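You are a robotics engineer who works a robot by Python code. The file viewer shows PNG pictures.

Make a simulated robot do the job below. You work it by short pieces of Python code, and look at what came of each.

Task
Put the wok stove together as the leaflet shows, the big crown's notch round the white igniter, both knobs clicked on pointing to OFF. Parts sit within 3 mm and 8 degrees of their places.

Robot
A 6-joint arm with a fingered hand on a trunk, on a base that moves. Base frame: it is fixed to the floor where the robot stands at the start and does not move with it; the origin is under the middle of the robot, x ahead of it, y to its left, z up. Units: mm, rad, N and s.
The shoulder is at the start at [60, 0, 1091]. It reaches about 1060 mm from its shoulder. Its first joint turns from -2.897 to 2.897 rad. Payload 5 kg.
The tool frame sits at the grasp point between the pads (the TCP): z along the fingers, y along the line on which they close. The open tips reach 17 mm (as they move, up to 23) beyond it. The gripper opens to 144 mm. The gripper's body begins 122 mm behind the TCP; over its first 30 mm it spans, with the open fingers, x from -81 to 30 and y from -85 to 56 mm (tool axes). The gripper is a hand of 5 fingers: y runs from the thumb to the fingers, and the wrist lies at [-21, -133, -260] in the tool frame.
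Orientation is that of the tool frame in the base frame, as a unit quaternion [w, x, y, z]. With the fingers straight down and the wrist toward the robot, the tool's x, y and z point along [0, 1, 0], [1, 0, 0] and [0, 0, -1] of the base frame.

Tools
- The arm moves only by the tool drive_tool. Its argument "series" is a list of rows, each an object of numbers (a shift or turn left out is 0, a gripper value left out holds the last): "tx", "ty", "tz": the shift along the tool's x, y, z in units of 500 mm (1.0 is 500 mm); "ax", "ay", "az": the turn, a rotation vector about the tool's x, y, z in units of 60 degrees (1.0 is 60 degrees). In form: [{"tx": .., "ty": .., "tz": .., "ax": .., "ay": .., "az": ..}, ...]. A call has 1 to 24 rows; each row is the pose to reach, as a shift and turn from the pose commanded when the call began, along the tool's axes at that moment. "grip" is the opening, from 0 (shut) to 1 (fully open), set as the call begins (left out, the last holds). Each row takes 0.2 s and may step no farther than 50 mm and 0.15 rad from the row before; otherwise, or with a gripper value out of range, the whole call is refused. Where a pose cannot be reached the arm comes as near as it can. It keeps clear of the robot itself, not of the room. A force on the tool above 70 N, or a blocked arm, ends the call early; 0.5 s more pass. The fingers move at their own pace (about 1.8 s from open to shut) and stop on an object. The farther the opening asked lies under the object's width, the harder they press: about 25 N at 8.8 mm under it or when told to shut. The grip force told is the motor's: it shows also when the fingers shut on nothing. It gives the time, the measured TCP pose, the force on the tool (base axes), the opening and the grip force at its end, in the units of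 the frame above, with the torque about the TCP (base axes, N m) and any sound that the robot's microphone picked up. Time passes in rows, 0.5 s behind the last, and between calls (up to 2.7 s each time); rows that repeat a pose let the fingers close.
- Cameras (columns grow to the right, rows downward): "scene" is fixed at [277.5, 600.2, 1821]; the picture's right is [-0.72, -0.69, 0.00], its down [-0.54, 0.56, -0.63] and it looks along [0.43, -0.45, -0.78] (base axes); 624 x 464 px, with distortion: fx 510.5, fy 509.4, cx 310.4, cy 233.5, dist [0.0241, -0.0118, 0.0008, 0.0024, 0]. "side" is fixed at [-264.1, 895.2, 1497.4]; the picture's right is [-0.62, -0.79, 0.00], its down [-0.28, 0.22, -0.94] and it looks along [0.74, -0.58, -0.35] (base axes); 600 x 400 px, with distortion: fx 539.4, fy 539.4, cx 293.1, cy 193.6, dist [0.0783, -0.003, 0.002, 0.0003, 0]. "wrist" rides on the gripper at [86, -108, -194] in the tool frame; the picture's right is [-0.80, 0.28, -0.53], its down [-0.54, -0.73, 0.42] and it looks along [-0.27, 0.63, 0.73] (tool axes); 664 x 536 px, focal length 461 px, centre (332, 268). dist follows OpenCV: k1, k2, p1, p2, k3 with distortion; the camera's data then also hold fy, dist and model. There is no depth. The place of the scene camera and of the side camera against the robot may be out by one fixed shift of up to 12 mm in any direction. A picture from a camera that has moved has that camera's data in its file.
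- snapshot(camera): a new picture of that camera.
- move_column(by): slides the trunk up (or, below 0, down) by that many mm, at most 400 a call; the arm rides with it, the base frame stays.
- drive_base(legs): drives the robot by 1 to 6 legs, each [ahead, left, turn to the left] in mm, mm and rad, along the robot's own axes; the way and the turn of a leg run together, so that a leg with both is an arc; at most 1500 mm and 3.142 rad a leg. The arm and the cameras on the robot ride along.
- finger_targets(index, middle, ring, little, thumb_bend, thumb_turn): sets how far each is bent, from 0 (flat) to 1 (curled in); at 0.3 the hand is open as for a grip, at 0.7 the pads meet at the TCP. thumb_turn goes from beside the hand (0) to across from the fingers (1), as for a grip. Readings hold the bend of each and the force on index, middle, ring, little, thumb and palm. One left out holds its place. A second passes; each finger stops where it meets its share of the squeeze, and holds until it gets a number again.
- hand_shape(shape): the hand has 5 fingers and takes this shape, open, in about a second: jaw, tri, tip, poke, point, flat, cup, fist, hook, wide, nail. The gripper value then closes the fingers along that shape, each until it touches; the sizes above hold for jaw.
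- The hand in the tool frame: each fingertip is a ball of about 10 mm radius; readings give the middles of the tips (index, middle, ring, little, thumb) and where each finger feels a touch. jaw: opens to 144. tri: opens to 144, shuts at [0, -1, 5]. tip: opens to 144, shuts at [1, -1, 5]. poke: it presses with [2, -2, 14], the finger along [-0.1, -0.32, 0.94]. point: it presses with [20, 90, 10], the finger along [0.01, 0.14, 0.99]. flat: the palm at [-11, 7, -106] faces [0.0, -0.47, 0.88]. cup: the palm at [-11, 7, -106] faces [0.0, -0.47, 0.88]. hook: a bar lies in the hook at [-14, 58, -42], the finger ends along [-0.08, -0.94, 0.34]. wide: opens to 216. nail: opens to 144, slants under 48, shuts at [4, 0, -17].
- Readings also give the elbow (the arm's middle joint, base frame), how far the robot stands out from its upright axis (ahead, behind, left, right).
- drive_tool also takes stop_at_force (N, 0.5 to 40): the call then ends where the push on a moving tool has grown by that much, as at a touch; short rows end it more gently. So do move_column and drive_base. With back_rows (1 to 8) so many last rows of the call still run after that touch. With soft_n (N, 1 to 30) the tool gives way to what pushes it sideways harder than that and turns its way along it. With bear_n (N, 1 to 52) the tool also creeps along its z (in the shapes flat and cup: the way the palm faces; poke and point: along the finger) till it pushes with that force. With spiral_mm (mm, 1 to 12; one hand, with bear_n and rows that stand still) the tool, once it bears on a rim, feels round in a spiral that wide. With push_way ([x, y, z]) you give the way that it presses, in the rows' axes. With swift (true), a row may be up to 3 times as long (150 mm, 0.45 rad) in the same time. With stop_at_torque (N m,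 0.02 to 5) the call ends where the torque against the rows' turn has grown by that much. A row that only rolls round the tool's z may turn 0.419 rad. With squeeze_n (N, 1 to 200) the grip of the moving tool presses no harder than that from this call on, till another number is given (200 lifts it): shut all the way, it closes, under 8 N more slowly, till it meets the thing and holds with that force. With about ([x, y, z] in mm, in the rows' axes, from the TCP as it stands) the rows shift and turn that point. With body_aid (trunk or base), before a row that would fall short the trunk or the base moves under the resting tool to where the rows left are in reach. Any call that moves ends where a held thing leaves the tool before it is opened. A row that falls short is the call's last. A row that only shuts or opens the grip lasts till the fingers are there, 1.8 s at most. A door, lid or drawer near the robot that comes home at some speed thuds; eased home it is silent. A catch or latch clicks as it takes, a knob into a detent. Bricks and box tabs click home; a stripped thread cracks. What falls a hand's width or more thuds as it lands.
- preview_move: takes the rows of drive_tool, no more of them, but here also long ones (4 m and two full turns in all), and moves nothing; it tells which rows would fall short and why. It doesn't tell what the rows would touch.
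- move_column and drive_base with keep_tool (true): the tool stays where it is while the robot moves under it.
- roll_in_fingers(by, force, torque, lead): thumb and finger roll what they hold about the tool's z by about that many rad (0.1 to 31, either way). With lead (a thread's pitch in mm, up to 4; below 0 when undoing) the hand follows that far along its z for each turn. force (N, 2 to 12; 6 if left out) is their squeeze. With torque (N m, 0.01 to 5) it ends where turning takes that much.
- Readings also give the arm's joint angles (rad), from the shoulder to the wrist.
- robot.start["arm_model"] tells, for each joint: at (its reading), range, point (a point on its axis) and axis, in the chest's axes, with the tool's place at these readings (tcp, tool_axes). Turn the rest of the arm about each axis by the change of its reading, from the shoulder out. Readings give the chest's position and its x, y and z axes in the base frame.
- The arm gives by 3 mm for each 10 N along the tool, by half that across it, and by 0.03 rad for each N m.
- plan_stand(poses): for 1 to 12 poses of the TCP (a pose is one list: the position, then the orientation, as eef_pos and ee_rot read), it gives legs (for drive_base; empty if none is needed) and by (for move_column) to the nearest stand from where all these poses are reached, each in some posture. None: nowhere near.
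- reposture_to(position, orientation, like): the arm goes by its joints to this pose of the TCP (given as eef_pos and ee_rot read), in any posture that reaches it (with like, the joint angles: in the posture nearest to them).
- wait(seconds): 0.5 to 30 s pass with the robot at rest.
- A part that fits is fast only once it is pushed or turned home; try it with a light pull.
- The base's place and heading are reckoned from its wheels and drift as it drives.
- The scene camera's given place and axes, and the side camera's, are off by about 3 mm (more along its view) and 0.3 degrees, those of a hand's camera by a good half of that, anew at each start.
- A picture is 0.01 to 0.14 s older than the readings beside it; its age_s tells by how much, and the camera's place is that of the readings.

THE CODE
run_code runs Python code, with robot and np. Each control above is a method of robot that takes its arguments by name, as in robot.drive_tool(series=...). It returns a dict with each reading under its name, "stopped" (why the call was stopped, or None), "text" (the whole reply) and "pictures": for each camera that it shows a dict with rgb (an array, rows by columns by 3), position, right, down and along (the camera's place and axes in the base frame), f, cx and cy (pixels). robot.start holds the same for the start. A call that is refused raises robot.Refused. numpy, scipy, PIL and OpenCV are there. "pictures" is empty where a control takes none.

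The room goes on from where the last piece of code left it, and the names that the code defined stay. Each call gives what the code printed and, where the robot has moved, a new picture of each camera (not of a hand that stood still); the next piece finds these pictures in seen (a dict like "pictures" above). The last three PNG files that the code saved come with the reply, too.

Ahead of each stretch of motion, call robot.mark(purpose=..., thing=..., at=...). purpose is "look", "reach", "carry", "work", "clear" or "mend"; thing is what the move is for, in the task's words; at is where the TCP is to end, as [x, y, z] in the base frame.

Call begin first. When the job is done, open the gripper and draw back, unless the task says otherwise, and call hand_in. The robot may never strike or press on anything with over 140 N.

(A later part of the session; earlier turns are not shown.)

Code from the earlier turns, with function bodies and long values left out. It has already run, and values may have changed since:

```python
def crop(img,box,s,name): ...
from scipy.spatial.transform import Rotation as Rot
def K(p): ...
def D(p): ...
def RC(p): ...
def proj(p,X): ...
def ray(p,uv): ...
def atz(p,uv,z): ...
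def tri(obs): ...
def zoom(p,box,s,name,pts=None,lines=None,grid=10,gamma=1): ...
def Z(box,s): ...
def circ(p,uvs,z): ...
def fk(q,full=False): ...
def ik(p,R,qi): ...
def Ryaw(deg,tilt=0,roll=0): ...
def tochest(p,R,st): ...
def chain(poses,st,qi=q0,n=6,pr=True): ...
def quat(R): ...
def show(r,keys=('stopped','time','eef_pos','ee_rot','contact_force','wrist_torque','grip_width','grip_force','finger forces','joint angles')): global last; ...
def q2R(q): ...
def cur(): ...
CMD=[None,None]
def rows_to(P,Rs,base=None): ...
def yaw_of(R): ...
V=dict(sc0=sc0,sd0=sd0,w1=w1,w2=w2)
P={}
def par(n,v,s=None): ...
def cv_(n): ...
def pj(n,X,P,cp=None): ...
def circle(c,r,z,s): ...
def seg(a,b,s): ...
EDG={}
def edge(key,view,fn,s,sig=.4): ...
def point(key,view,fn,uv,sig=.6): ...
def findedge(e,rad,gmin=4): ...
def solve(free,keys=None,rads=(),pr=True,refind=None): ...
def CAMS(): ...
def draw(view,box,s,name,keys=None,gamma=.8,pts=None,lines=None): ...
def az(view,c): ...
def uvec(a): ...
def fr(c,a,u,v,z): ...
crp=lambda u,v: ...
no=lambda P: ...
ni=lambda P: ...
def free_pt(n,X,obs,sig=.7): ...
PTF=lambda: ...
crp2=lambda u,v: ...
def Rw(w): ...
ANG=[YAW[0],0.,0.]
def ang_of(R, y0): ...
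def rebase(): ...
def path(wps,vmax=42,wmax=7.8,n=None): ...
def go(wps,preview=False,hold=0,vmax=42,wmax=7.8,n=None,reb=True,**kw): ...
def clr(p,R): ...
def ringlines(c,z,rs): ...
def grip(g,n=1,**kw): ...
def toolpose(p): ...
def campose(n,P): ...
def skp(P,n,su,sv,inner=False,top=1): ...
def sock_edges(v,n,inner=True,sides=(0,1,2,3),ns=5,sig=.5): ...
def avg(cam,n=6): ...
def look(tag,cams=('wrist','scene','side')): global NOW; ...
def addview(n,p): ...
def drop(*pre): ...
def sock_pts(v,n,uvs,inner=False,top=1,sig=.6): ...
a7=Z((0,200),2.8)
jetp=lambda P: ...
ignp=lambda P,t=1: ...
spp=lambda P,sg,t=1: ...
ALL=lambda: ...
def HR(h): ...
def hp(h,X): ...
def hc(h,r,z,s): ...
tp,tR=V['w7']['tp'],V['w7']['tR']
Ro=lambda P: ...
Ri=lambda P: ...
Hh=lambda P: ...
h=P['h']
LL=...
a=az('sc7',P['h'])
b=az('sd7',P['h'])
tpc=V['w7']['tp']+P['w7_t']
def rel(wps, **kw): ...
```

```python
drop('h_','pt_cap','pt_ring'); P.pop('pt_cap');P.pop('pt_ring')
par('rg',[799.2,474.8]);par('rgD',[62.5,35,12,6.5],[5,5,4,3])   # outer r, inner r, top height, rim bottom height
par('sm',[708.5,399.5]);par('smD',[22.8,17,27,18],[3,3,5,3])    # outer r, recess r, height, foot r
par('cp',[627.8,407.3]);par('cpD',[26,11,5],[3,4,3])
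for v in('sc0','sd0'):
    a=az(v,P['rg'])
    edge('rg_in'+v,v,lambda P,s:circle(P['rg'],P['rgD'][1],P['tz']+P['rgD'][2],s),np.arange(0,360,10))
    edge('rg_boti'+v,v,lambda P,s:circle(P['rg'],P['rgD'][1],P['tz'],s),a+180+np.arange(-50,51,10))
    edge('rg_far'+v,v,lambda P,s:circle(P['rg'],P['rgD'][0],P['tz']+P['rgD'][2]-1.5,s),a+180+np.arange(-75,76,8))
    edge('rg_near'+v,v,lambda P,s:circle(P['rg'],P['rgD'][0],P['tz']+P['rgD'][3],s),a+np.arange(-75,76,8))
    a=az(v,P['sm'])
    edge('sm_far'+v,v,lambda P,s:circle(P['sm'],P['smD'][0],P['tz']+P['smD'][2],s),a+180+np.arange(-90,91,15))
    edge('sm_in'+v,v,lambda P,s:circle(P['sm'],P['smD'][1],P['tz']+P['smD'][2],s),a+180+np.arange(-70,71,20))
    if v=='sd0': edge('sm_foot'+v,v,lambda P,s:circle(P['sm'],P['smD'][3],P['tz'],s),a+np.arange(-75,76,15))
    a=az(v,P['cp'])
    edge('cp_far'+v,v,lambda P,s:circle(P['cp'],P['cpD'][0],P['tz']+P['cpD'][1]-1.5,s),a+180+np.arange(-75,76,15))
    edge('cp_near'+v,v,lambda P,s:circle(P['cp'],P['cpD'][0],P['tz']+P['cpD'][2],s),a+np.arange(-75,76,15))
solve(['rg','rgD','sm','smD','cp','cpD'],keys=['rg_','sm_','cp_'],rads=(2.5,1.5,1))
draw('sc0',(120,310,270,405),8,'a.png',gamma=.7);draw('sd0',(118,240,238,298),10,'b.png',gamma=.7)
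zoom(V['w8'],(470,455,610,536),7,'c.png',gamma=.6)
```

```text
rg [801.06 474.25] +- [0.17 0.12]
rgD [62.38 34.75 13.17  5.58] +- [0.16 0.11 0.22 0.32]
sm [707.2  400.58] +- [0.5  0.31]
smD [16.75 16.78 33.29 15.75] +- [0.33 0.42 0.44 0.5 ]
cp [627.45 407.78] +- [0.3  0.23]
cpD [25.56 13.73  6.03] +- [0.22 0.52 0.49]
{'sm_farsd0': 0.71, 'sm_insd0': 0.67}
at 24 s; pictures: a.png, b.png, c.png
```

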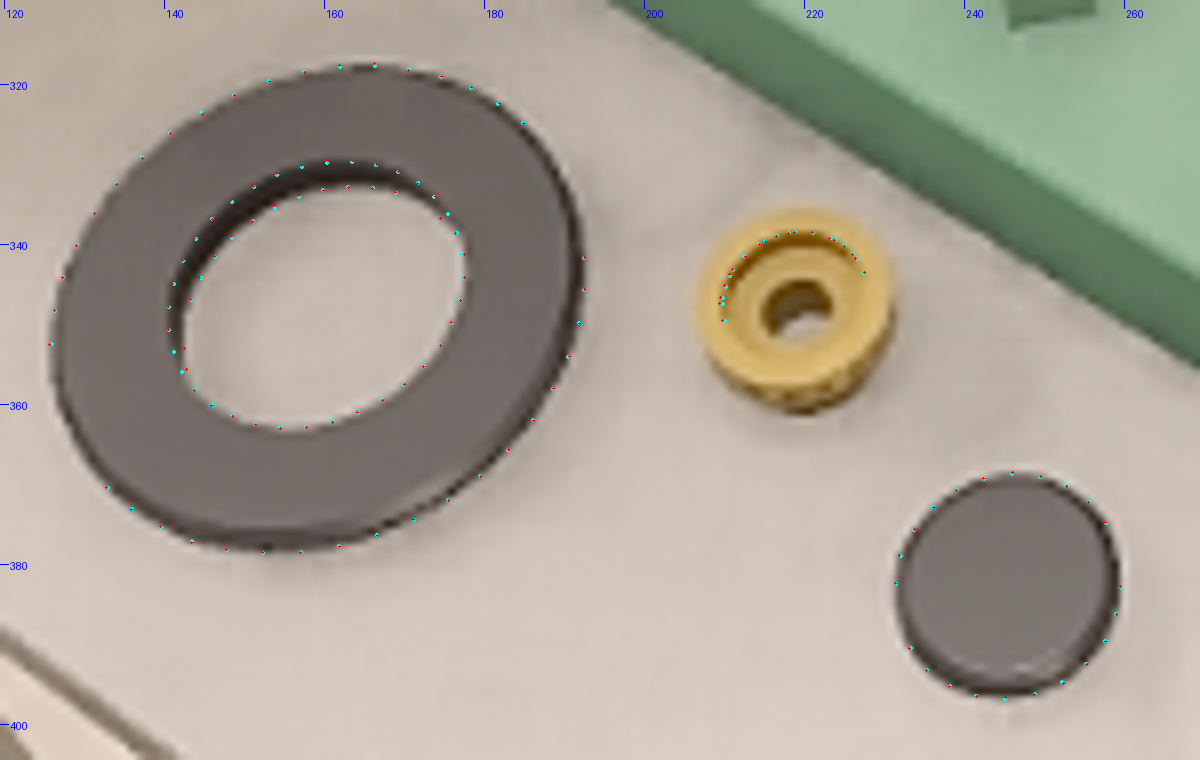

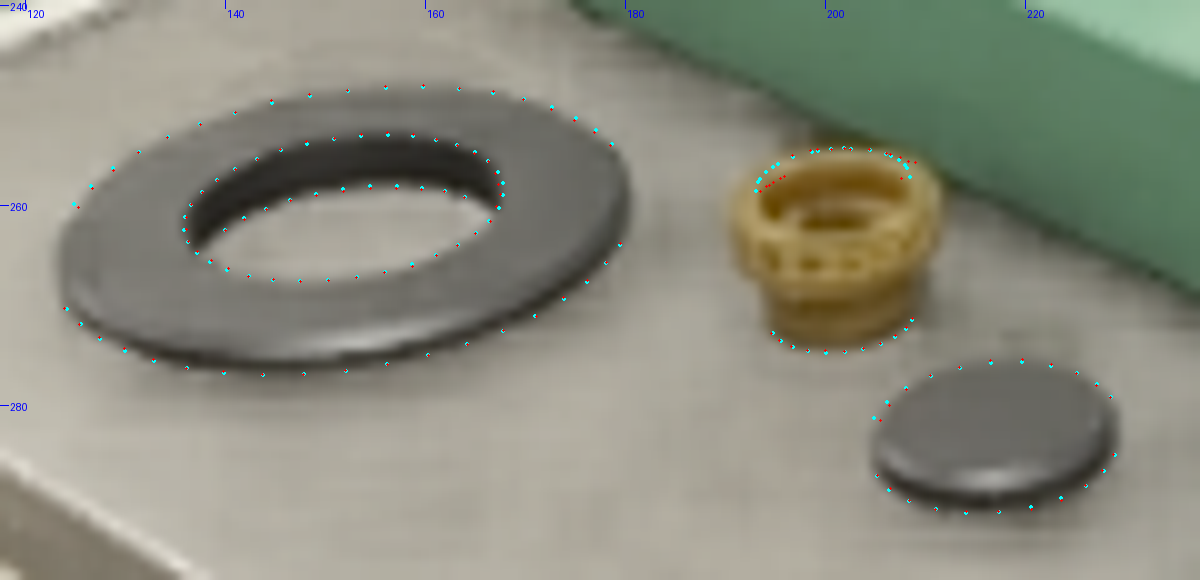

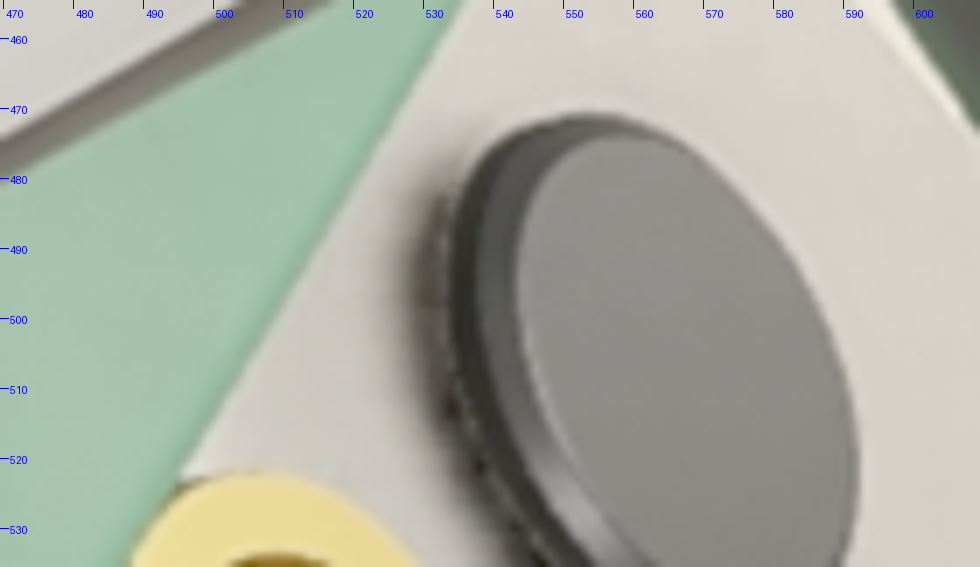

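```python
robot.mark(purpose='clear',thing='big crown',at=[807,248,1045])
r=grip(0.95)
robot.mark(purpose='reach',thing='ring cap',at=[801,474,918])
p=cur()[0]
r=go([(p[0],p[1],1035,-140,0,9.7),(803,300,1060,-105,0,6),(795,440,1030,-35,0,0),(797,470,985,-12,0,0)])
look(9)
draw('w9',(0,0,664,536),1.6,'a.png',lines=ringlines(P['rg'],P['tz']+13.2,[34.75,62.4]))
zoom(cv_('sc9'),(195,215,295,290),10,'b.png',gamma=.8,lines=ringlines(P['st'],P['st_z']+26.85,[40.6,59.9]))
```

```text
stopped: None | time: 25.7 | eef_pos: [807.6, 246.4, 1000.3] | ee_rot: [0.036, 0.902, -0.424, 0.075] | contact_force: [-0.5, 0.9, 0.7] | wrist_torque: [0.0, 0.02, 0.01] | grip_width: 134.7 | grip_force: 0.0 | finger forces: [0.1, 0.0, 0.0, 0.0, 0.1, 0.0] | joint angles: [-0.534, 0.593, 0.0, 1.337, -1.091, 2.32, 2.199]
    ['mean force: [-0.16, 0.07, -0.12]', "joints allow a turn about the tool's z of: [0.873, -2.618]"]
    [[13.3, 77.4, 6.0], [-12.1, 79.2, 6.4], [-36.0, -10.3, -79.3], [-51.9, -12.4, -88.2], [-0.2, -78.6, 3.9]]
stopped: None | time: 30.6 | eef_pos: [796.2, 469.7, 984.9] | ee_rot: [0.0, 0.778, 0.628, -0.004] | contact_force: [0.8, 0.0, -0.3] | wrist_torque: [-0.03, 0.04, 0.03] | grip_width: 134.4 | grip_force: 0.0 | finger forces: [0.0, 0.0, 0.0, 0.0, 0.0, 0.0] | joint angles: [-0.892, 0.342, 0.0, 1.735, -1.037, 1.052, 1.253]
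    ["joints allow a turn about the tool's z of: [1.571, -0.698]"]
   err [-0.8 -0.3 -0.1] [-0.29  0.36 -0.18]
w9 [796.09 470.66 984.97] [-11.97   0.19  -0.28] 1
at 31 s; pictures: scene, wrist, side, a.png, b.png
```

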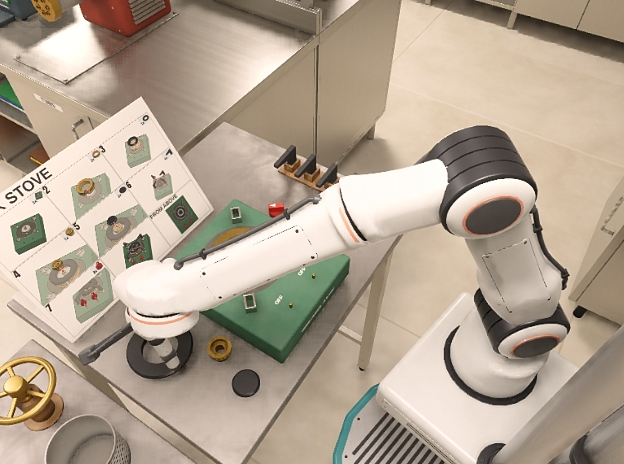

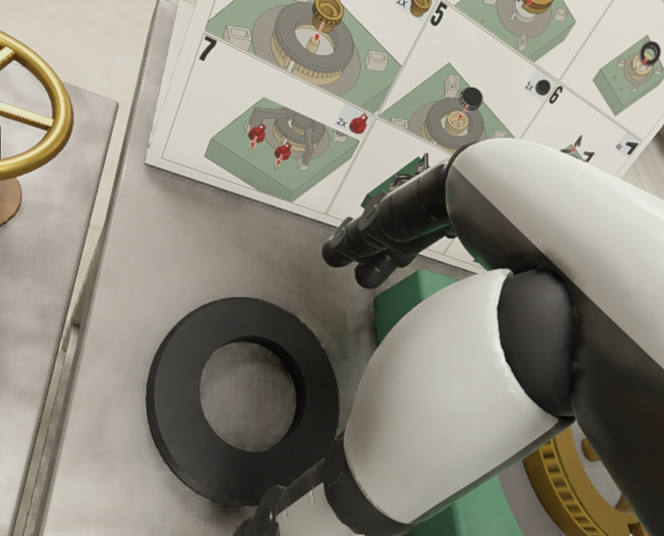

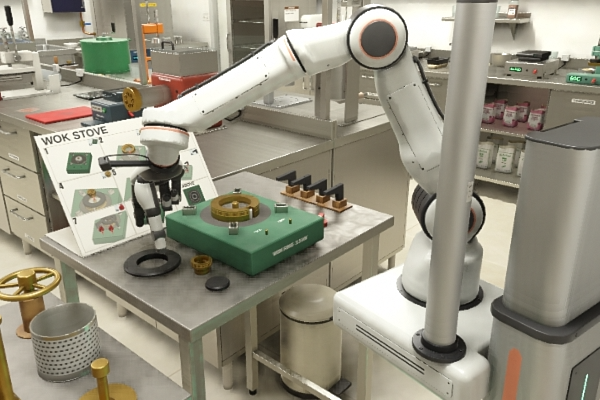

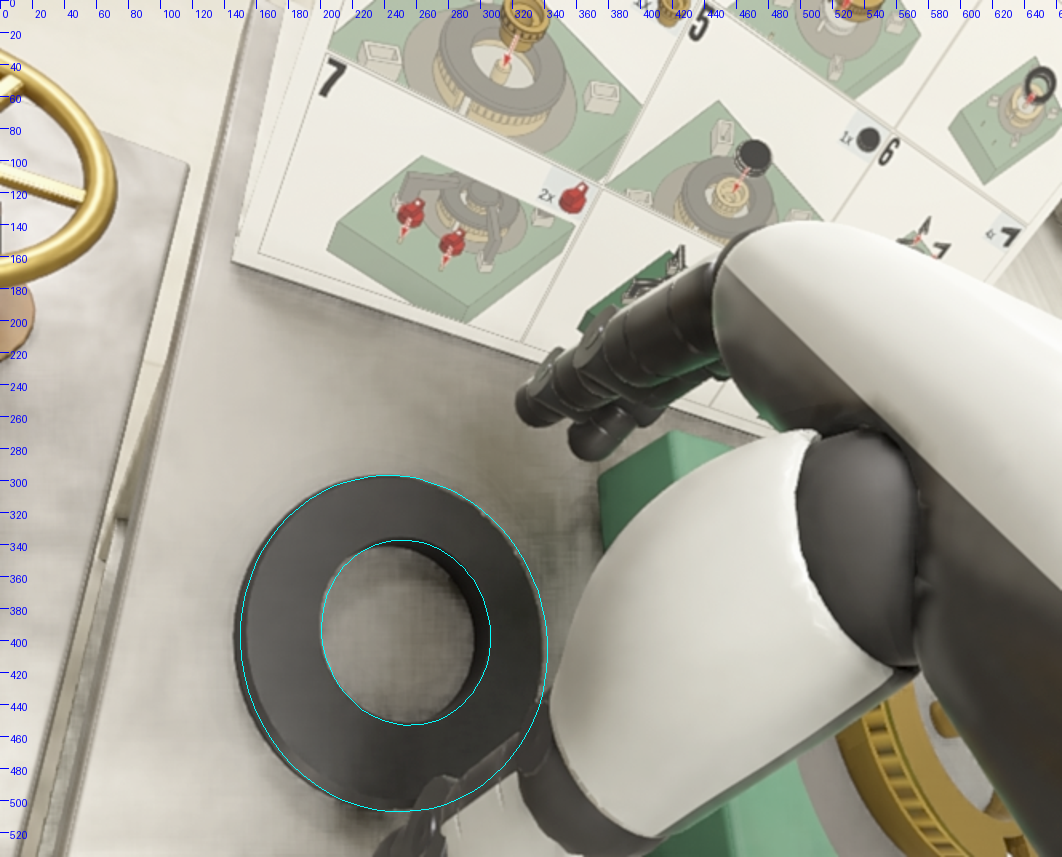

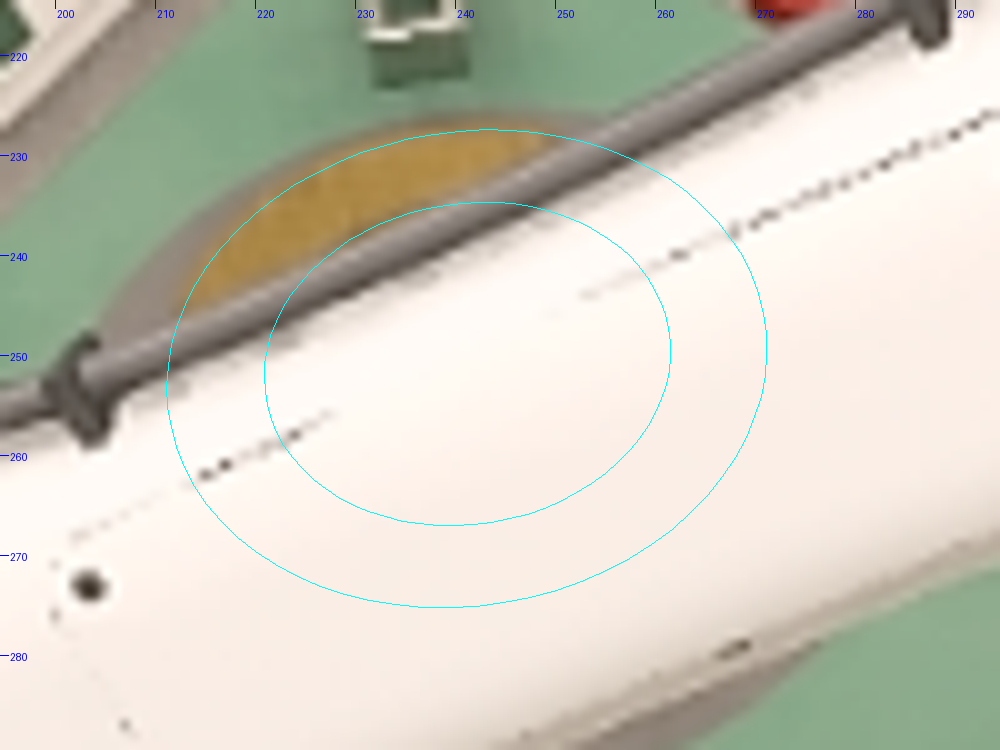

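```python
v='w9';a=az(v,P['rg'])
edge('rg_in'+v,v,lambda P,s:circle(P['rg'],P['rgD'][1],P['tz']+P['rgD'][2],s),np.arange(0,360,10))
edge('rg_boti'+v,v,lambda P,s:circle(P['rg'],P['rgD'][1],P['tz'],s),a+180+np.arange(-50,51,10))
edge('rg_far'+v,v,lambda P,s:circle(P['rg'],P['rgD'][0],P['tz']+P['rgD'][2]-3.5,s),a+180+np.arange(-45,76,8))
edge('rg_near'+v,v,lambda P,s:circle(P['rg'],P['rgD'][0],P['tz']+P['rgD'][3],s),a+np.arange(-75,16,8))
drop('sm_')
for v in('sc0','sd0'):
    a=az(v,P['rg']); EDG['rg_far'+v]['fn']=lambda P,s:circle(P['rg'],P['rgD'][0]-2,P['tz']+P['rgD'][2],s)
    EDG['cp_far'+v]['fn']=lambda P,s:circle(P['cp'],P['cpD'][0]-2,P['tz']+P['cpD'][1],s)
EDG['rg_farw9']['fn']=lambda P,s:circle(P['rg'],P['rgD'][0]-2,P['tz']+P['rgD'][2],s)
solve(['w9_t','w9_r'],keys=[k for k in EDG if k.endswith('w9')],rads=(3,1.5),pr=False)
solve(ALL()+['rg','rgD','cp','cpD'],pr=False); print(P['rg'],P['rgD'],P['tz'],P['st'],P['st_z'],P['w9_t'],P['wrist_t'])
c=np.r_[P['rg'],0]+uvec(-12)*1.2
r=go([(c[0],c[1],945,-12),(c[0],c[1],926,-12)],vmax=25)
r=go([(c[0],c[1],913,-12)],vmax=2.5,stop_at_force=2.5)
print(r['fingertips'])
look(10)
draw('w10',(140,200,460,536),3,'a.png',lines=ringlines(P['rg'],P['tz']+13.2,[34.75,60.4]),gamma=.6)
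zoom(cv_('sd10'),(110,215,200,285),11,'b.png',gamma=.7)
```

```text
[801.37 474.5 ] [62.82 34.97 13.35  6.45] [902.65] [806.   248.19] [972.58] [-0.5  -0.14  0.63] [ 1.41 -1.66  2.78]
stopped: None | time: 31.8 | eef_pos: [803.2, 473.7, 924.7] | ee_rot: [0.0, 0.777, 0.629, 0.0] | contact_force: [-0.6, -0.3, 0.0] | wrist_torque: [0.0, 0.0, 0.01] | grip_width: 134.4 | grip_force: 0.1 | finger forces: [0.1, 0.1, 0.0, 0.0, 0.1, 0.0] | joint angles: [-0.887, 0.435, 0.0, 1.763, -1.084, 0.941, 1.403]
    ["joints allow a turn about the tool's z of: [1.92, -0.698]"]
   err [ 0.66 -0.55 -1.3 ] [ 0.    0.   -0.02]
stopped: stopped in row 6: the force on the tool changed by as much as was asked; the commanded pose now lies on the row's line, as far along as the tool got | time: 33.6 | eef_pos: [803.5, 474.7, 917.0] | ee_rot: [0.002, 0.777, 0.629, 0.001] | contact_force: [-0.9, -0.3, 0.7] | wrist_torque: [0.0, -0.1, -0.01] | grip_width: 134.4 | grip_force: 0.1 | finger forces: [0.0, 0.7, 0.0, 0.1, 0.1, 0.0] | joint angles: [-0.89, 0.447, 0.0, 1.768, -1.098, 0.93, 1.431]
    ['touch: [-, [-18.3, 81.9, 16.9], -, -, -]', "joints allow a turn about the tool's z of: [1.92, -0.698]", "stopped in row 6: the force on the tool changed by as much as was asked; the commanded pose now lies on the row's line, as far along as the tool got"]
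[[13.3, 77.4, 6.0], [-12.3, 79.0, 5.1], [-36.0, -10.3, -79.3], [-51.9, -12.4, -88.2], [-0.5, -80.3, 4.5]]
w10 [803.79 474.92 917.29] [-12.05  -0.24   0.04] 1
at 34 s; pictures: scene, wrist, side, a.png, b.png
```

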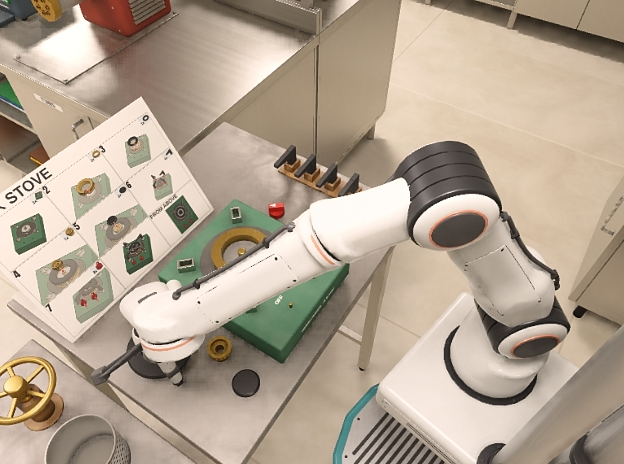

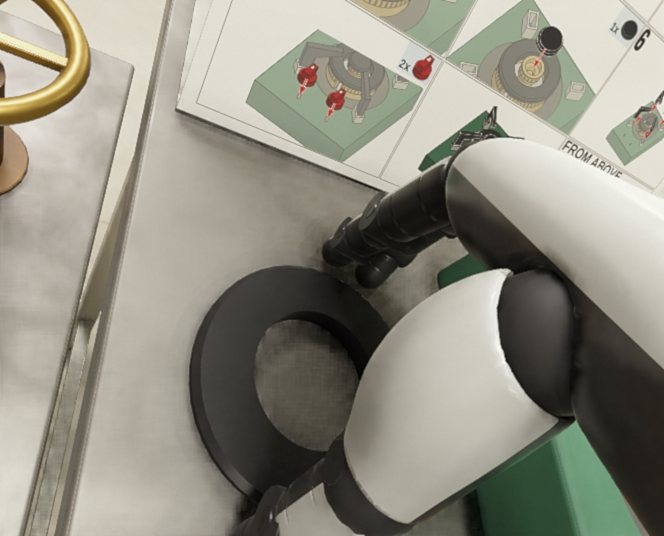

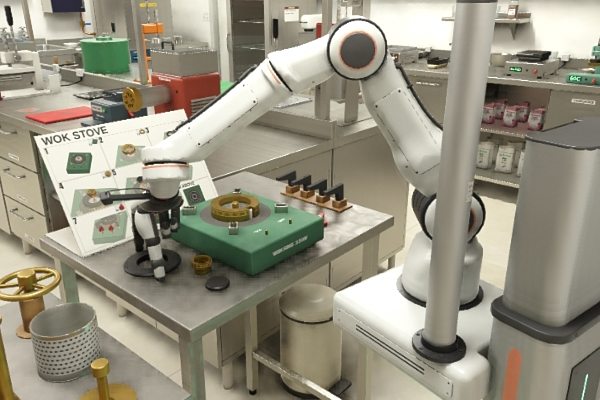

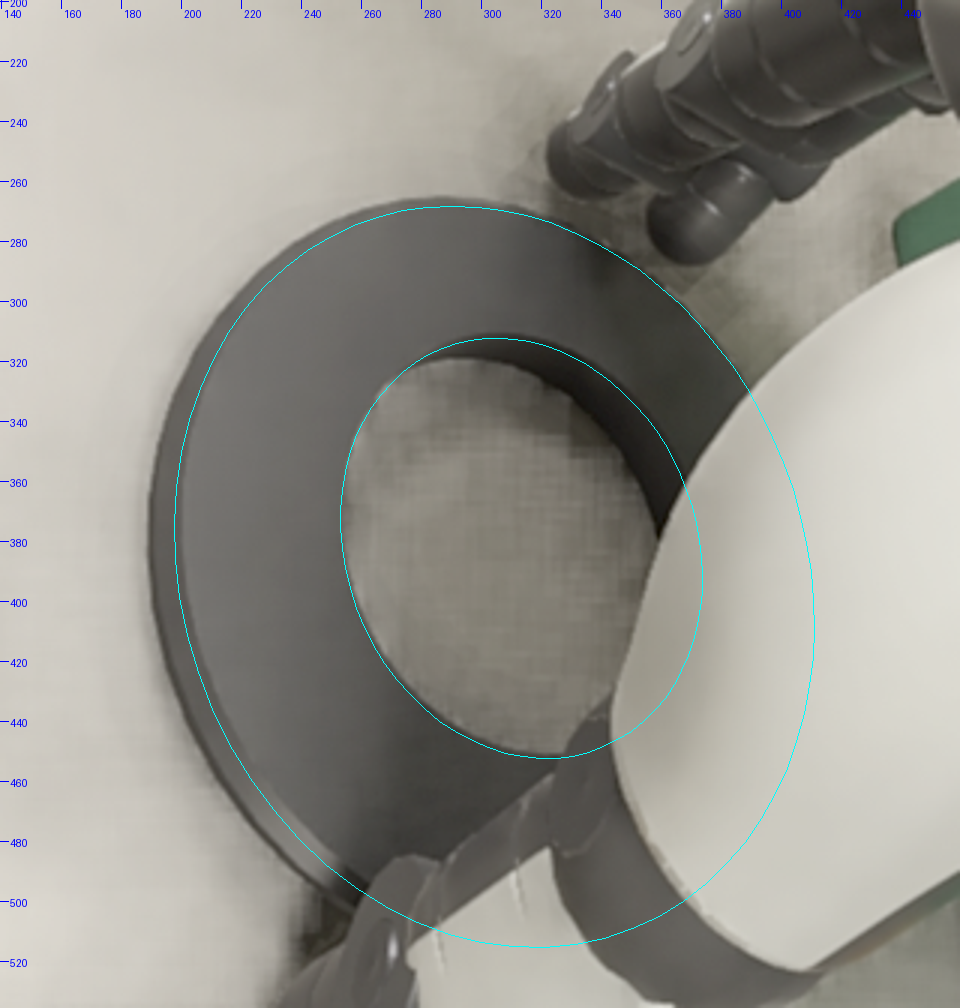

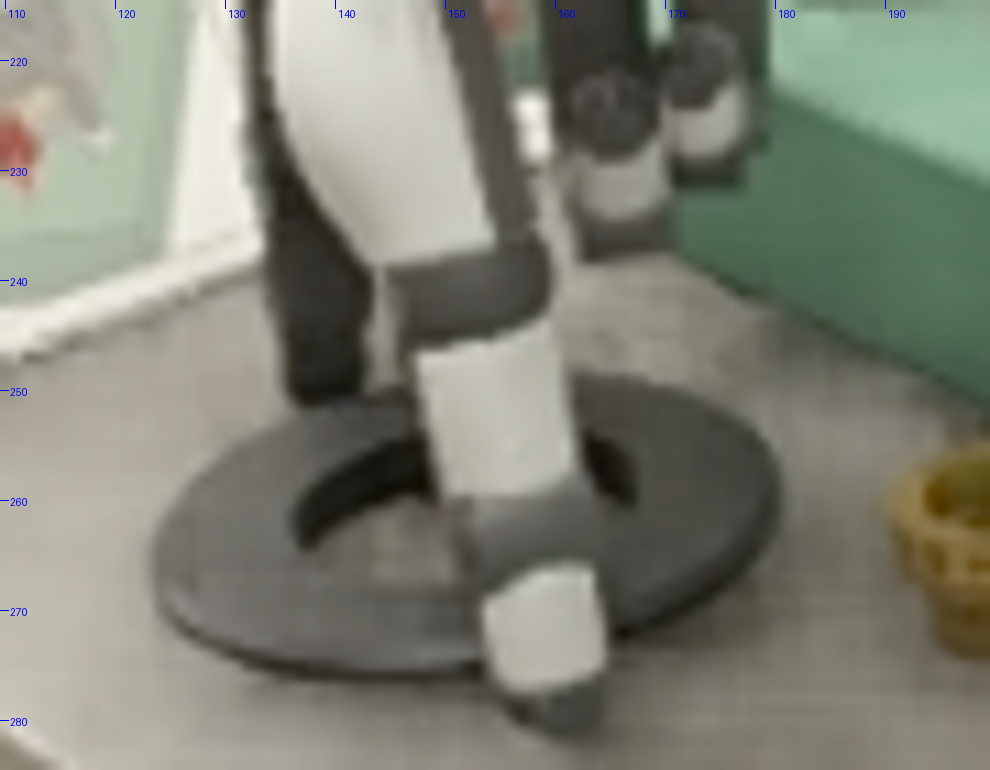

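```python
r=grip(0,squeeze_n=22)
look(11,('wrist',))
draw('w11',(140,200,460,536),3,'a.png',lines=ringlines(P['rg'],P['tz']+13.2,[34.75,60.4]),gamma=.6)
```

```text
stopped: None | time: 35.3 | eef_pos: [803.6, 474.3, 917.4] | ee_rot: [0.0, 0.778, 0.629, -0.001] | contact_force: [0.8, -0.6, 1.2] | wrist_torque: [-0.04, 0.04, -0.01] | grip_width: 121.8 | grip_force: 22.0 | finger forces: [9.9, 10.0, 0.0, 0.0, 18.2, 0.0] | joint angles: [-0.888, 0.445, 0.0, 1.768, -1.093, 0.93, 1.426]
    ['mean force: [0.5, -0.16, 0.81]', 'touch: [[12.1, 59.8, 5.6], [-12.0, 60.9, 8.2], -, -, [1.4, -63.9, 6.1]]', "joints allow a turn about the tool's z of: [1.92, -0.698]"]
    [[12.1, 66.7, 5.8], [-13.1, 67.6, 6.6], [-34.5, -8.6, -86.5], [-51.2, -10.1, -94.5], [-0.6, -72.2, 5.6]]
w11 [802.78 474.77 917.82] [-12.03  -0.07   0.07] 1
at 35 s; pictures: scene, wrist, side, a.png
```

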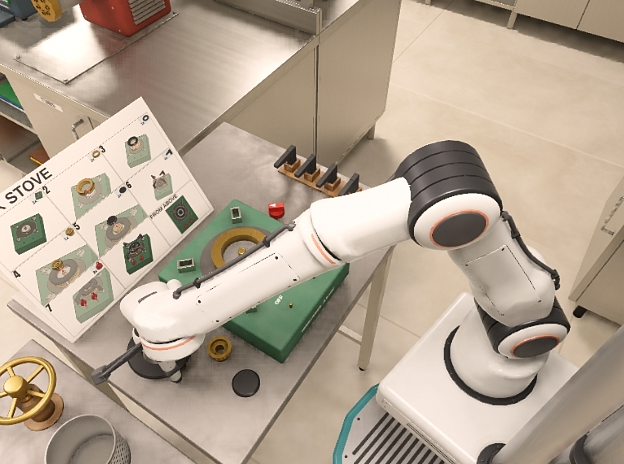

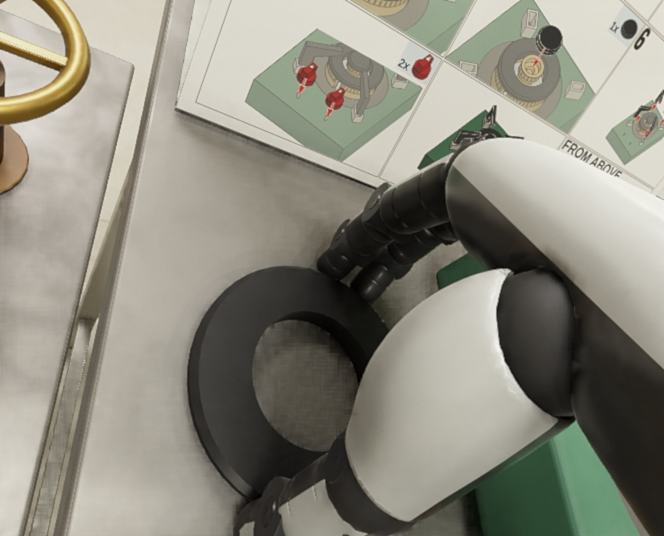

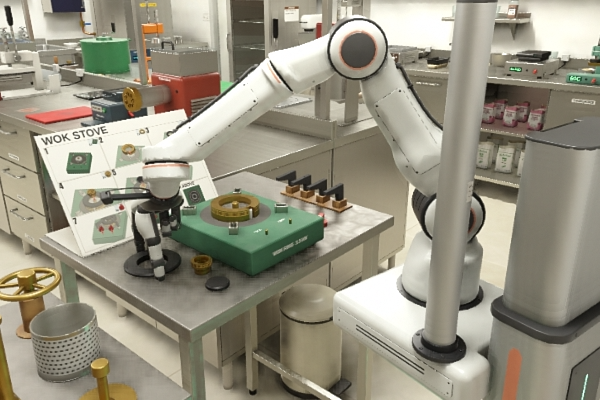

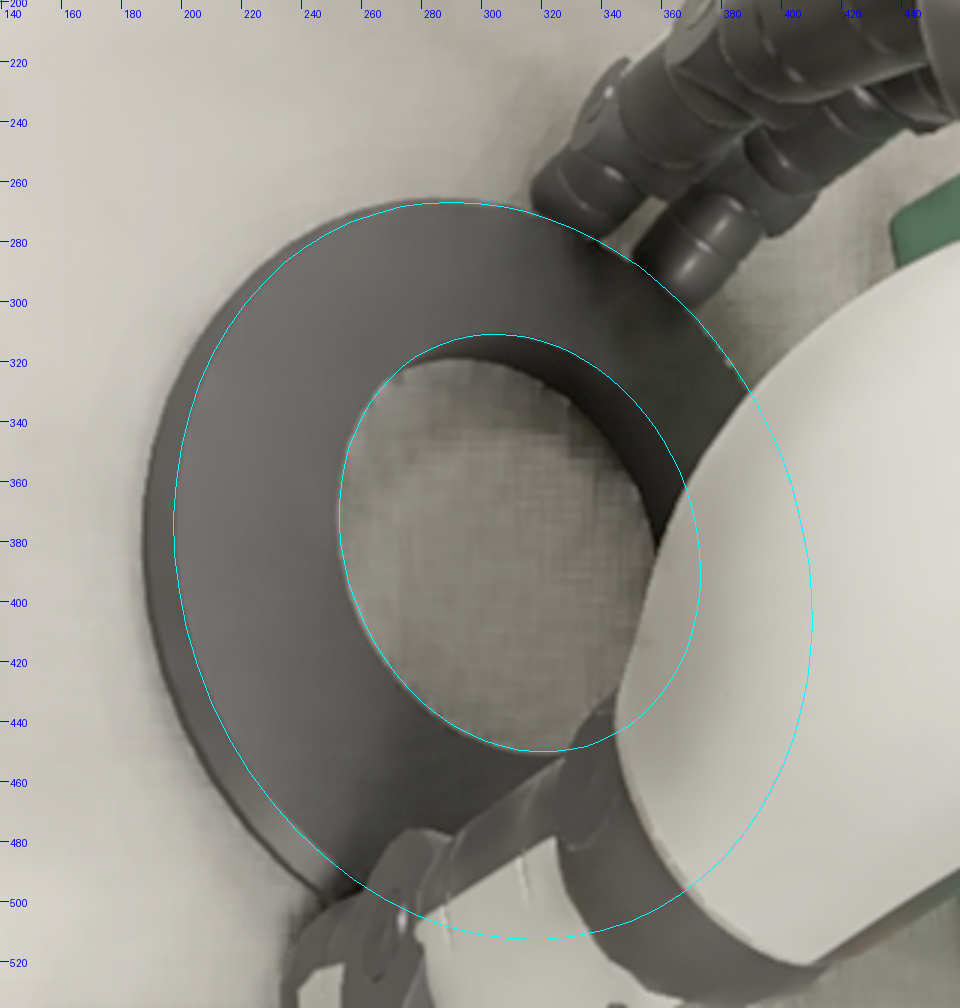

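```python
robot.mark(purpose='carry',thing='ring cap',at=[807,248,1008])
p=cur()[0]
r=go([(p[0],p[1],945,-12),(804,462,1020,-13),(807,330,1062,-17),(807.5,252,1055,-20),(807.5,247.5,1028,-20)],vmax=36)
look(12)
zoom(cv_('w12'),(0,100,500,536),2.2,'a.png',gamma=.7,grid=20,lines=ringlines(P['st'],P['st_z']+26.85,[40.6,59.9])+ringlines(P['st'],P['st_z'],[87.6]))
zoom(cv_('sd12'),(195,165,275,230),12,'b.png',gamma=.7);zoom(cv_('sc12'),(195,215,295,290),10,'c.png',gamma=.7)
```

```text
stopped: stopped in row 4: the held thing left the tool; the commanded pose is now the measured one | time: 36.4 | eef_pos: [803.2, 472.9, 956.1] | ee_rot: [0.0, 0.777, 0.629, 0.004] | contact_force: [-0.1, -0.2, 0.1] | wrist_torque: [0.01, 0.02, 0.01] | grip_width: 79.7 | grip_force: 0.0 | finger forces: [0.0, 0.0, 0.0, 0.0, 0.1, 0.0] | joint angles: [-0.887, 0.384, 0.0, 1.752, -1.063, 0.986, 1.339]
    ["joints allow a turn about the tool's z of: [1.745, -0.698]", 'stopped in row 4: the held thing left the tool; the commanded pose is now the measured one']
w12 [803.16 473.36 957.08] [-12.11  -0.3    0.31] 5
at 39 s; pictures: scene, wrist, side, a.png, b.png, c.png
```

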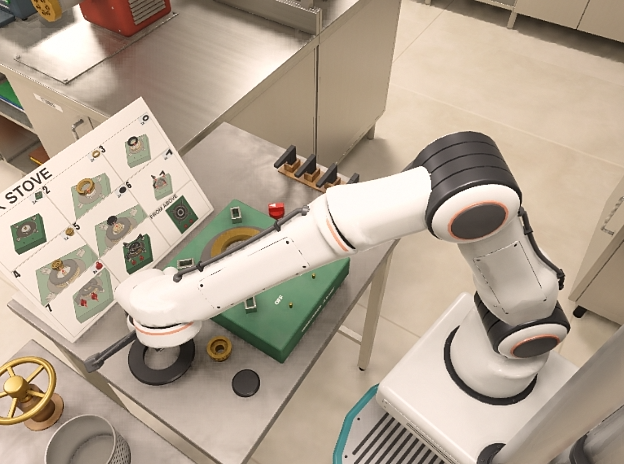

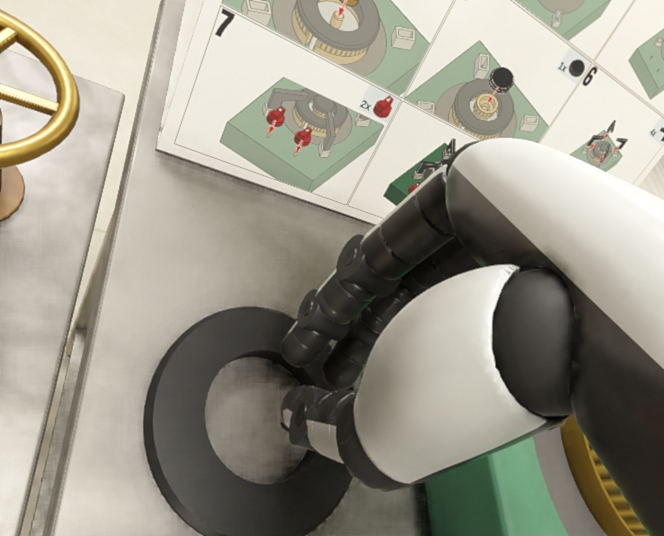

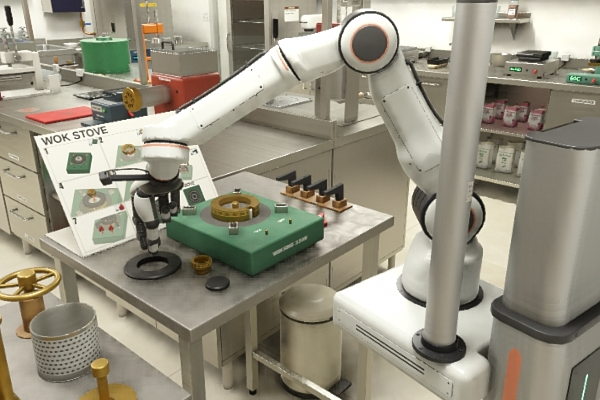

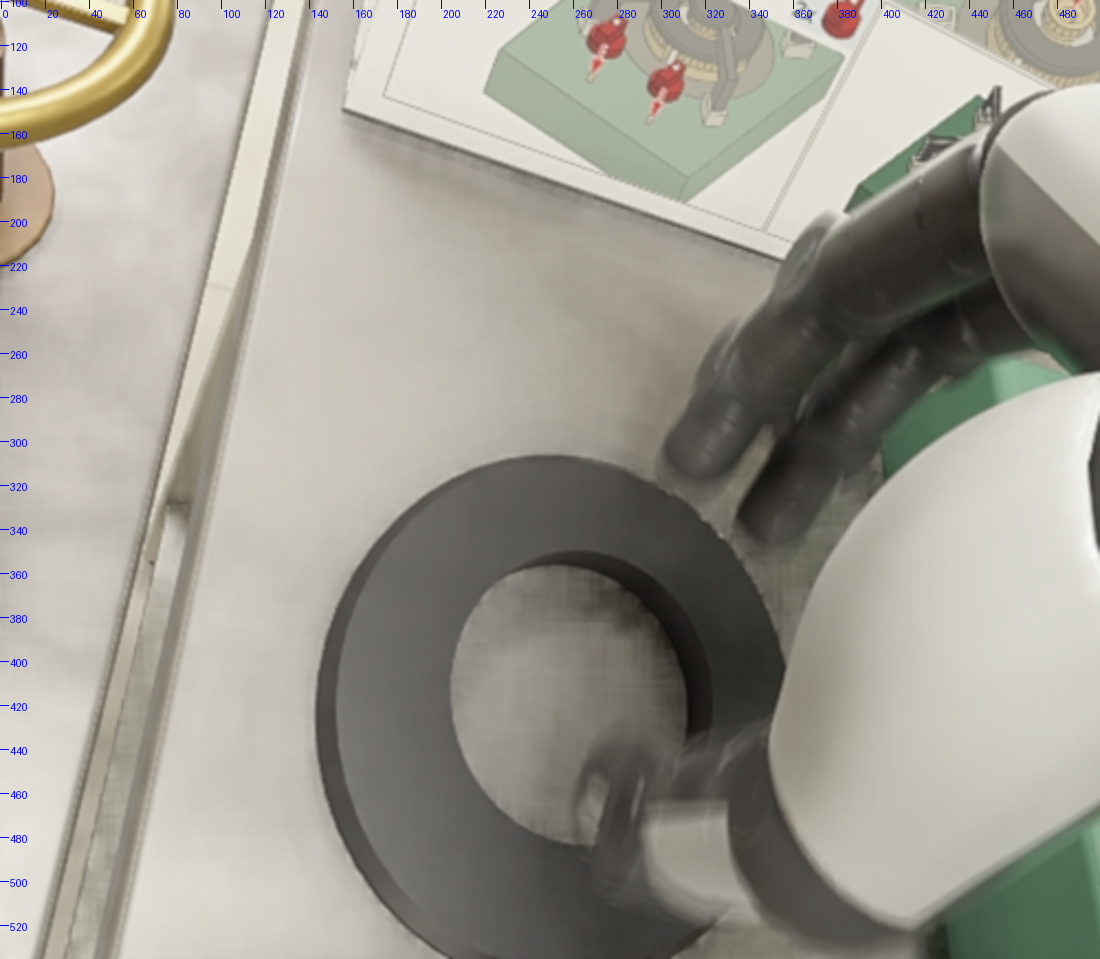

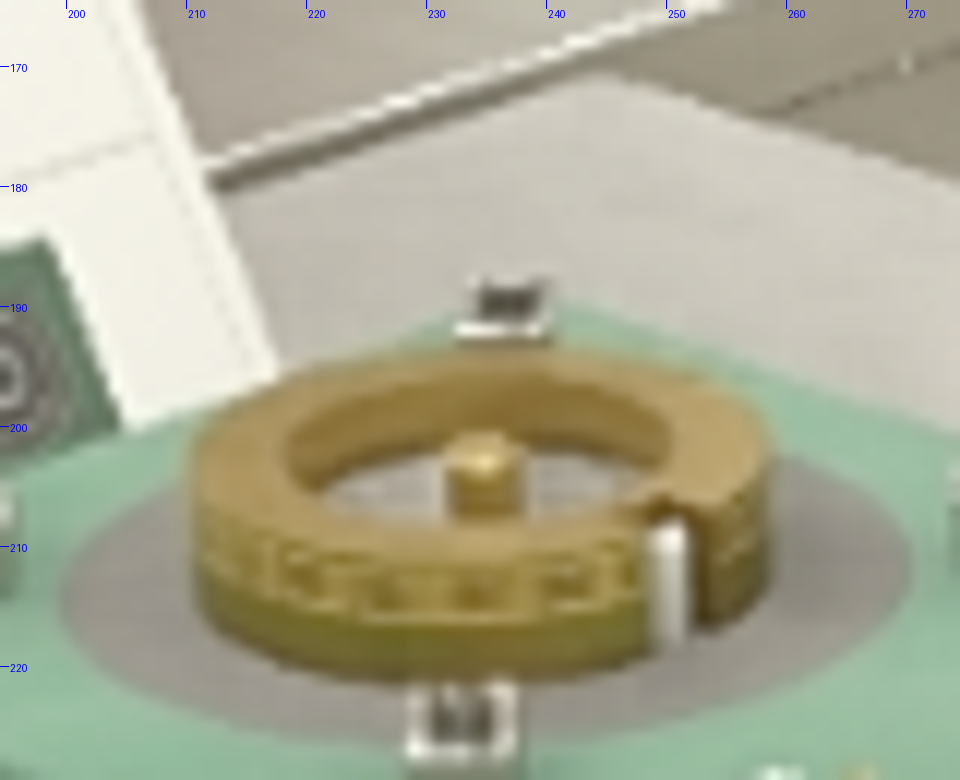

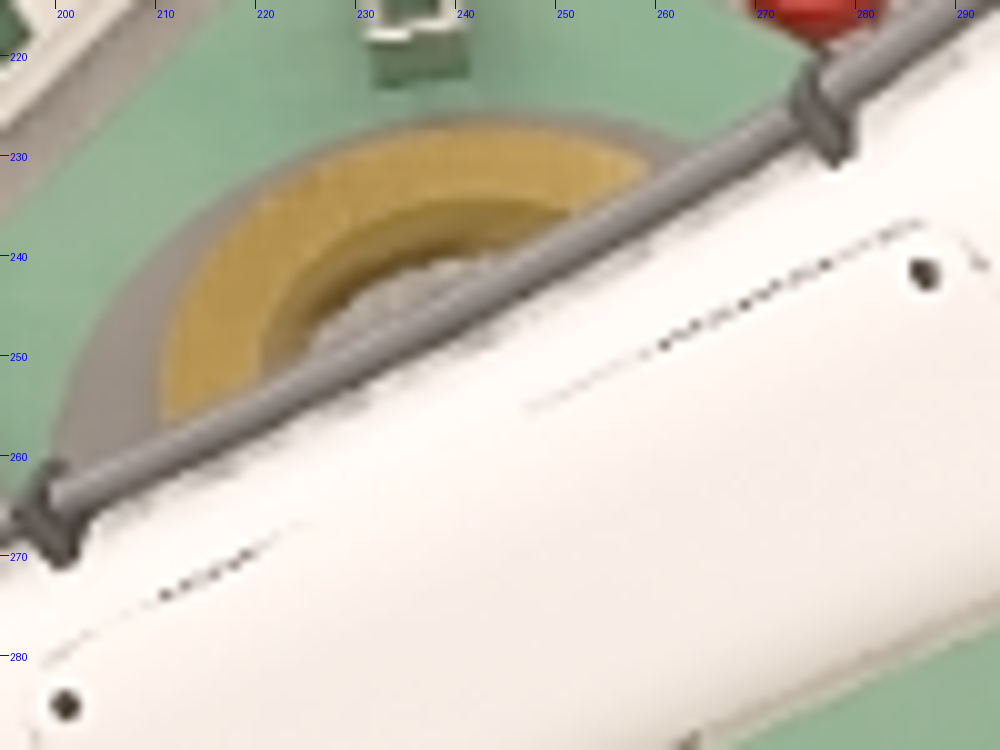

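```python
look(12)
par('r2',P['rg']+[-12,3])
for v in('w12','sd12'):
    a=az(v,P['r2']); w=v[0]=='w'
    edge('r2_in'+v,v,lambda P,s:circle(P['r2'],P['rgD'][1],P['tz']+P['rgD'][2],s),np.arange(20,200,10) if w else np.arange(0,360,10))
    edge('r2_far'+v,v,lambda P,s:circle(P['r2'],P['rgD'][0]-2,P['tz']+P['rgD'][2],s),np.arange(5,50,6) if w else a+180+np.r_[-75:-30:8,30:76:8])
    edge('r2_near'+v,v,lambda P,s:circle(P['r2'],P['rgD'][0],P['tz']+P['rgD'][3],s),np.arange(70,150,8) if w else a+np.arange(-75,76,8))
solve(['r2'],keys=['r2_'],rads=(8,4,2))
solve(['r2','w12_t','w12_r'],keys=['r2_'],rads=(1.5,)); print(P['w12_t'])
print('wheel',tri([(cv_('sd12'),(26,281)),(cv_('sc12'),(15,383))]),'other table corner',tri([(cv_('w9'),(117,103)),(cv_('sc12'),(32,339))]))
draw('w12',(0,100,400,536),2.4,'a.png',gamma=.9)
zoom(cv_('sc12'),(0,280,260,464),4,'b.png',grid=20)
```

```text
w12 [803.25 473.34 957.01] [-12.11  -0.3    0.3 ] 1
r2 [789.95 479.3 ] +- [0.06 0.05]
{'r2_farw12': 1.81, 'r2_nearsd12': 0.53}
r2 [788.94 479.47] +- [0.27 0.22]
{'r2_farw12': 0.99}
[-0.73  0.02 -0.97]
wheel (array([960.28, 703.1 , 875.4 ]), [array([-0.05, -0.  ]), array([ 0.06, -0.02])]) other table corner (array([1114.05,  640.49,  759.02]), [array([ 0.47, -0.08]), array([-0.07,  0.22])])
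at 39 s; pictures: a.png, b.png
```

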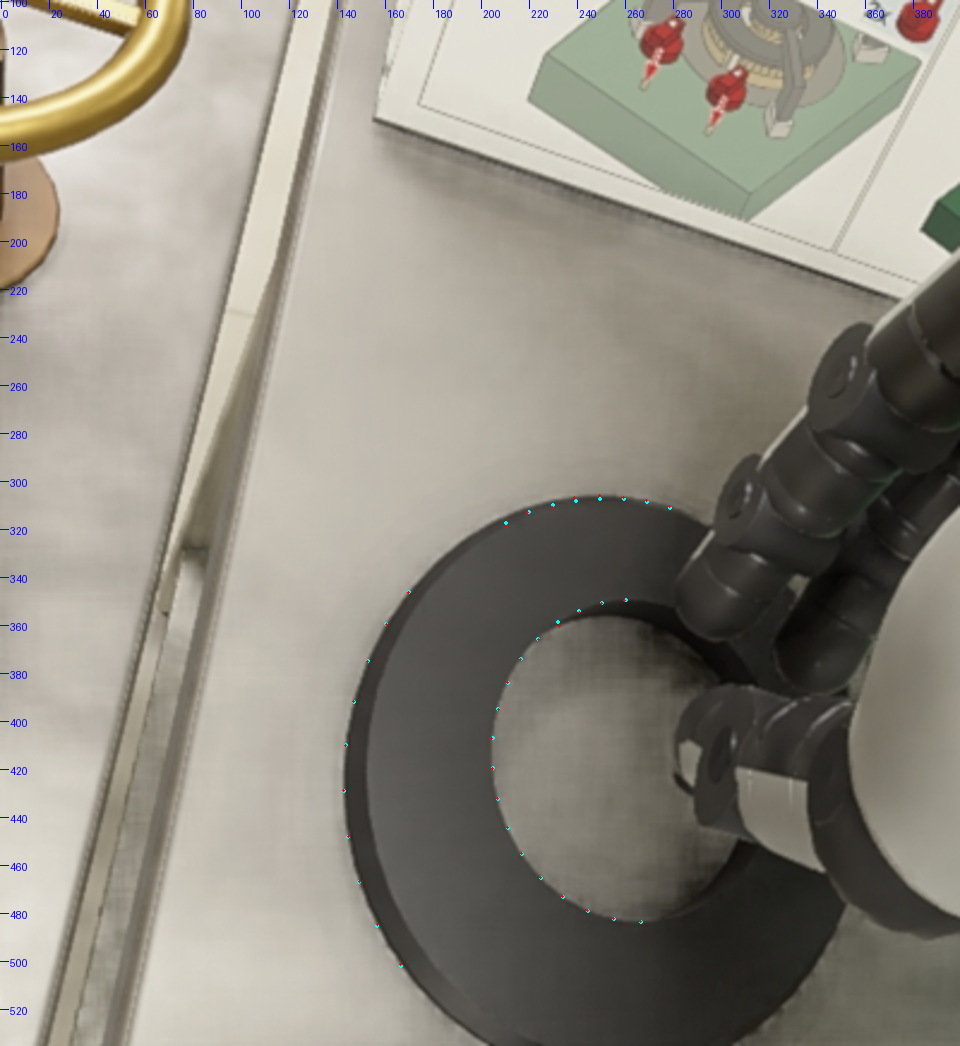

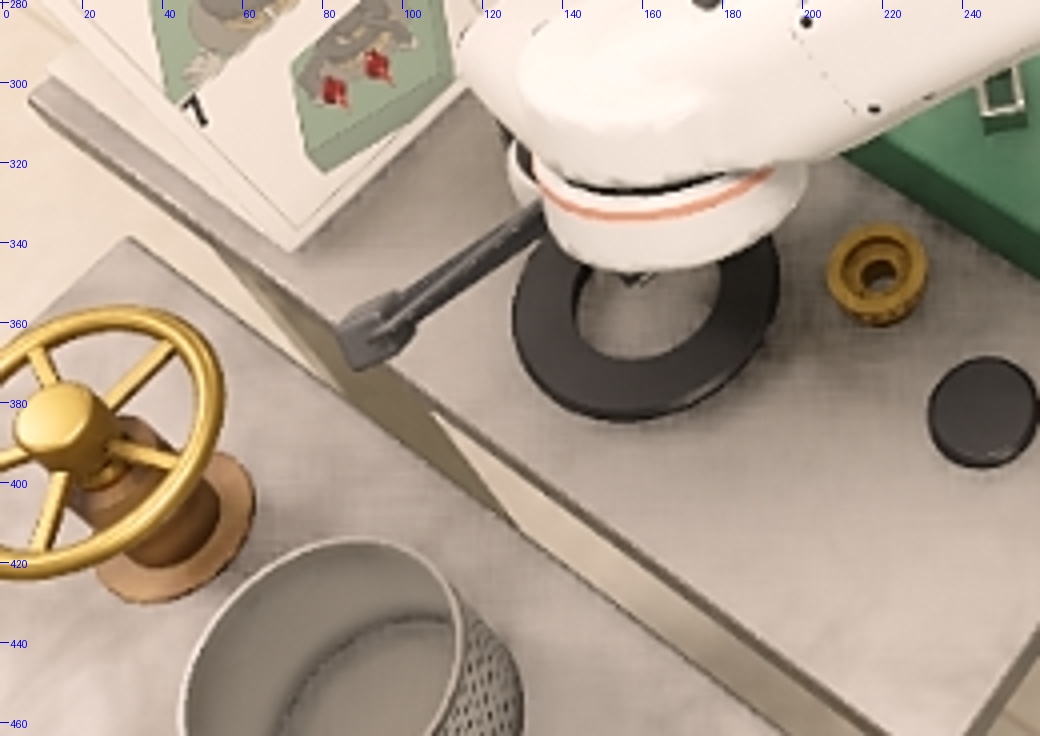

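```python
b4=Z((0,280),4); a24=Z((0,100),2.4)
st=P['st'];sa=P['st_a'][0]
dt=lambda X:np.c_[(np.atleast_2d(X)[:,:2]-st)@uvec(sa)[:2],(np.atleast_2d(X)[:,:2]-st)@uvec(sa+90)[:2]]
print('edge scene',dt(atz(cv_('sc12'),[b4(28,93),b4(400,376),b4(890,733)],902.6)))
print('edge wrist',dt(atz(cv_('w12'),[a24(336,5),a24(240,500),a24(133,1040)],902.6)))
print('ring',dt(P['r2']))
X,e=tri([(cv_('sd12'),(65,319.5)),(cv_('sc12'),b4(322,685))]); print('pot',X,e,dt(X))
for z in(X[2],): c,_=circ(cv_('sc12'),[b4(183,700),b4(240,587),b4(350,539),b4(430,570),b4(465,650),b4(445,725)],z); print(c,dt(c))
zoom(cv_('sd12'),(0,230,200,400),5,'b.png',grid=20)
```

```text
edge scene [[ 375.29  319.65]
 [  97.58  322.59]
 [-195.8   320.04]]
edge wrist [[225.01 323.06]
 [ 74.41 320.93]
 [-26.7  319.84]]
ring [[ 25.08 230.55]]
pot [761.89 682.15 869.66] [array([-1.23, -0.04]), array([ 1.37, -0.47])] [[ 35.16 434.78]]
[765.32 682.44  60.97] [[ 38.58 434.44]]
at 39 s; pictures: b.png
```

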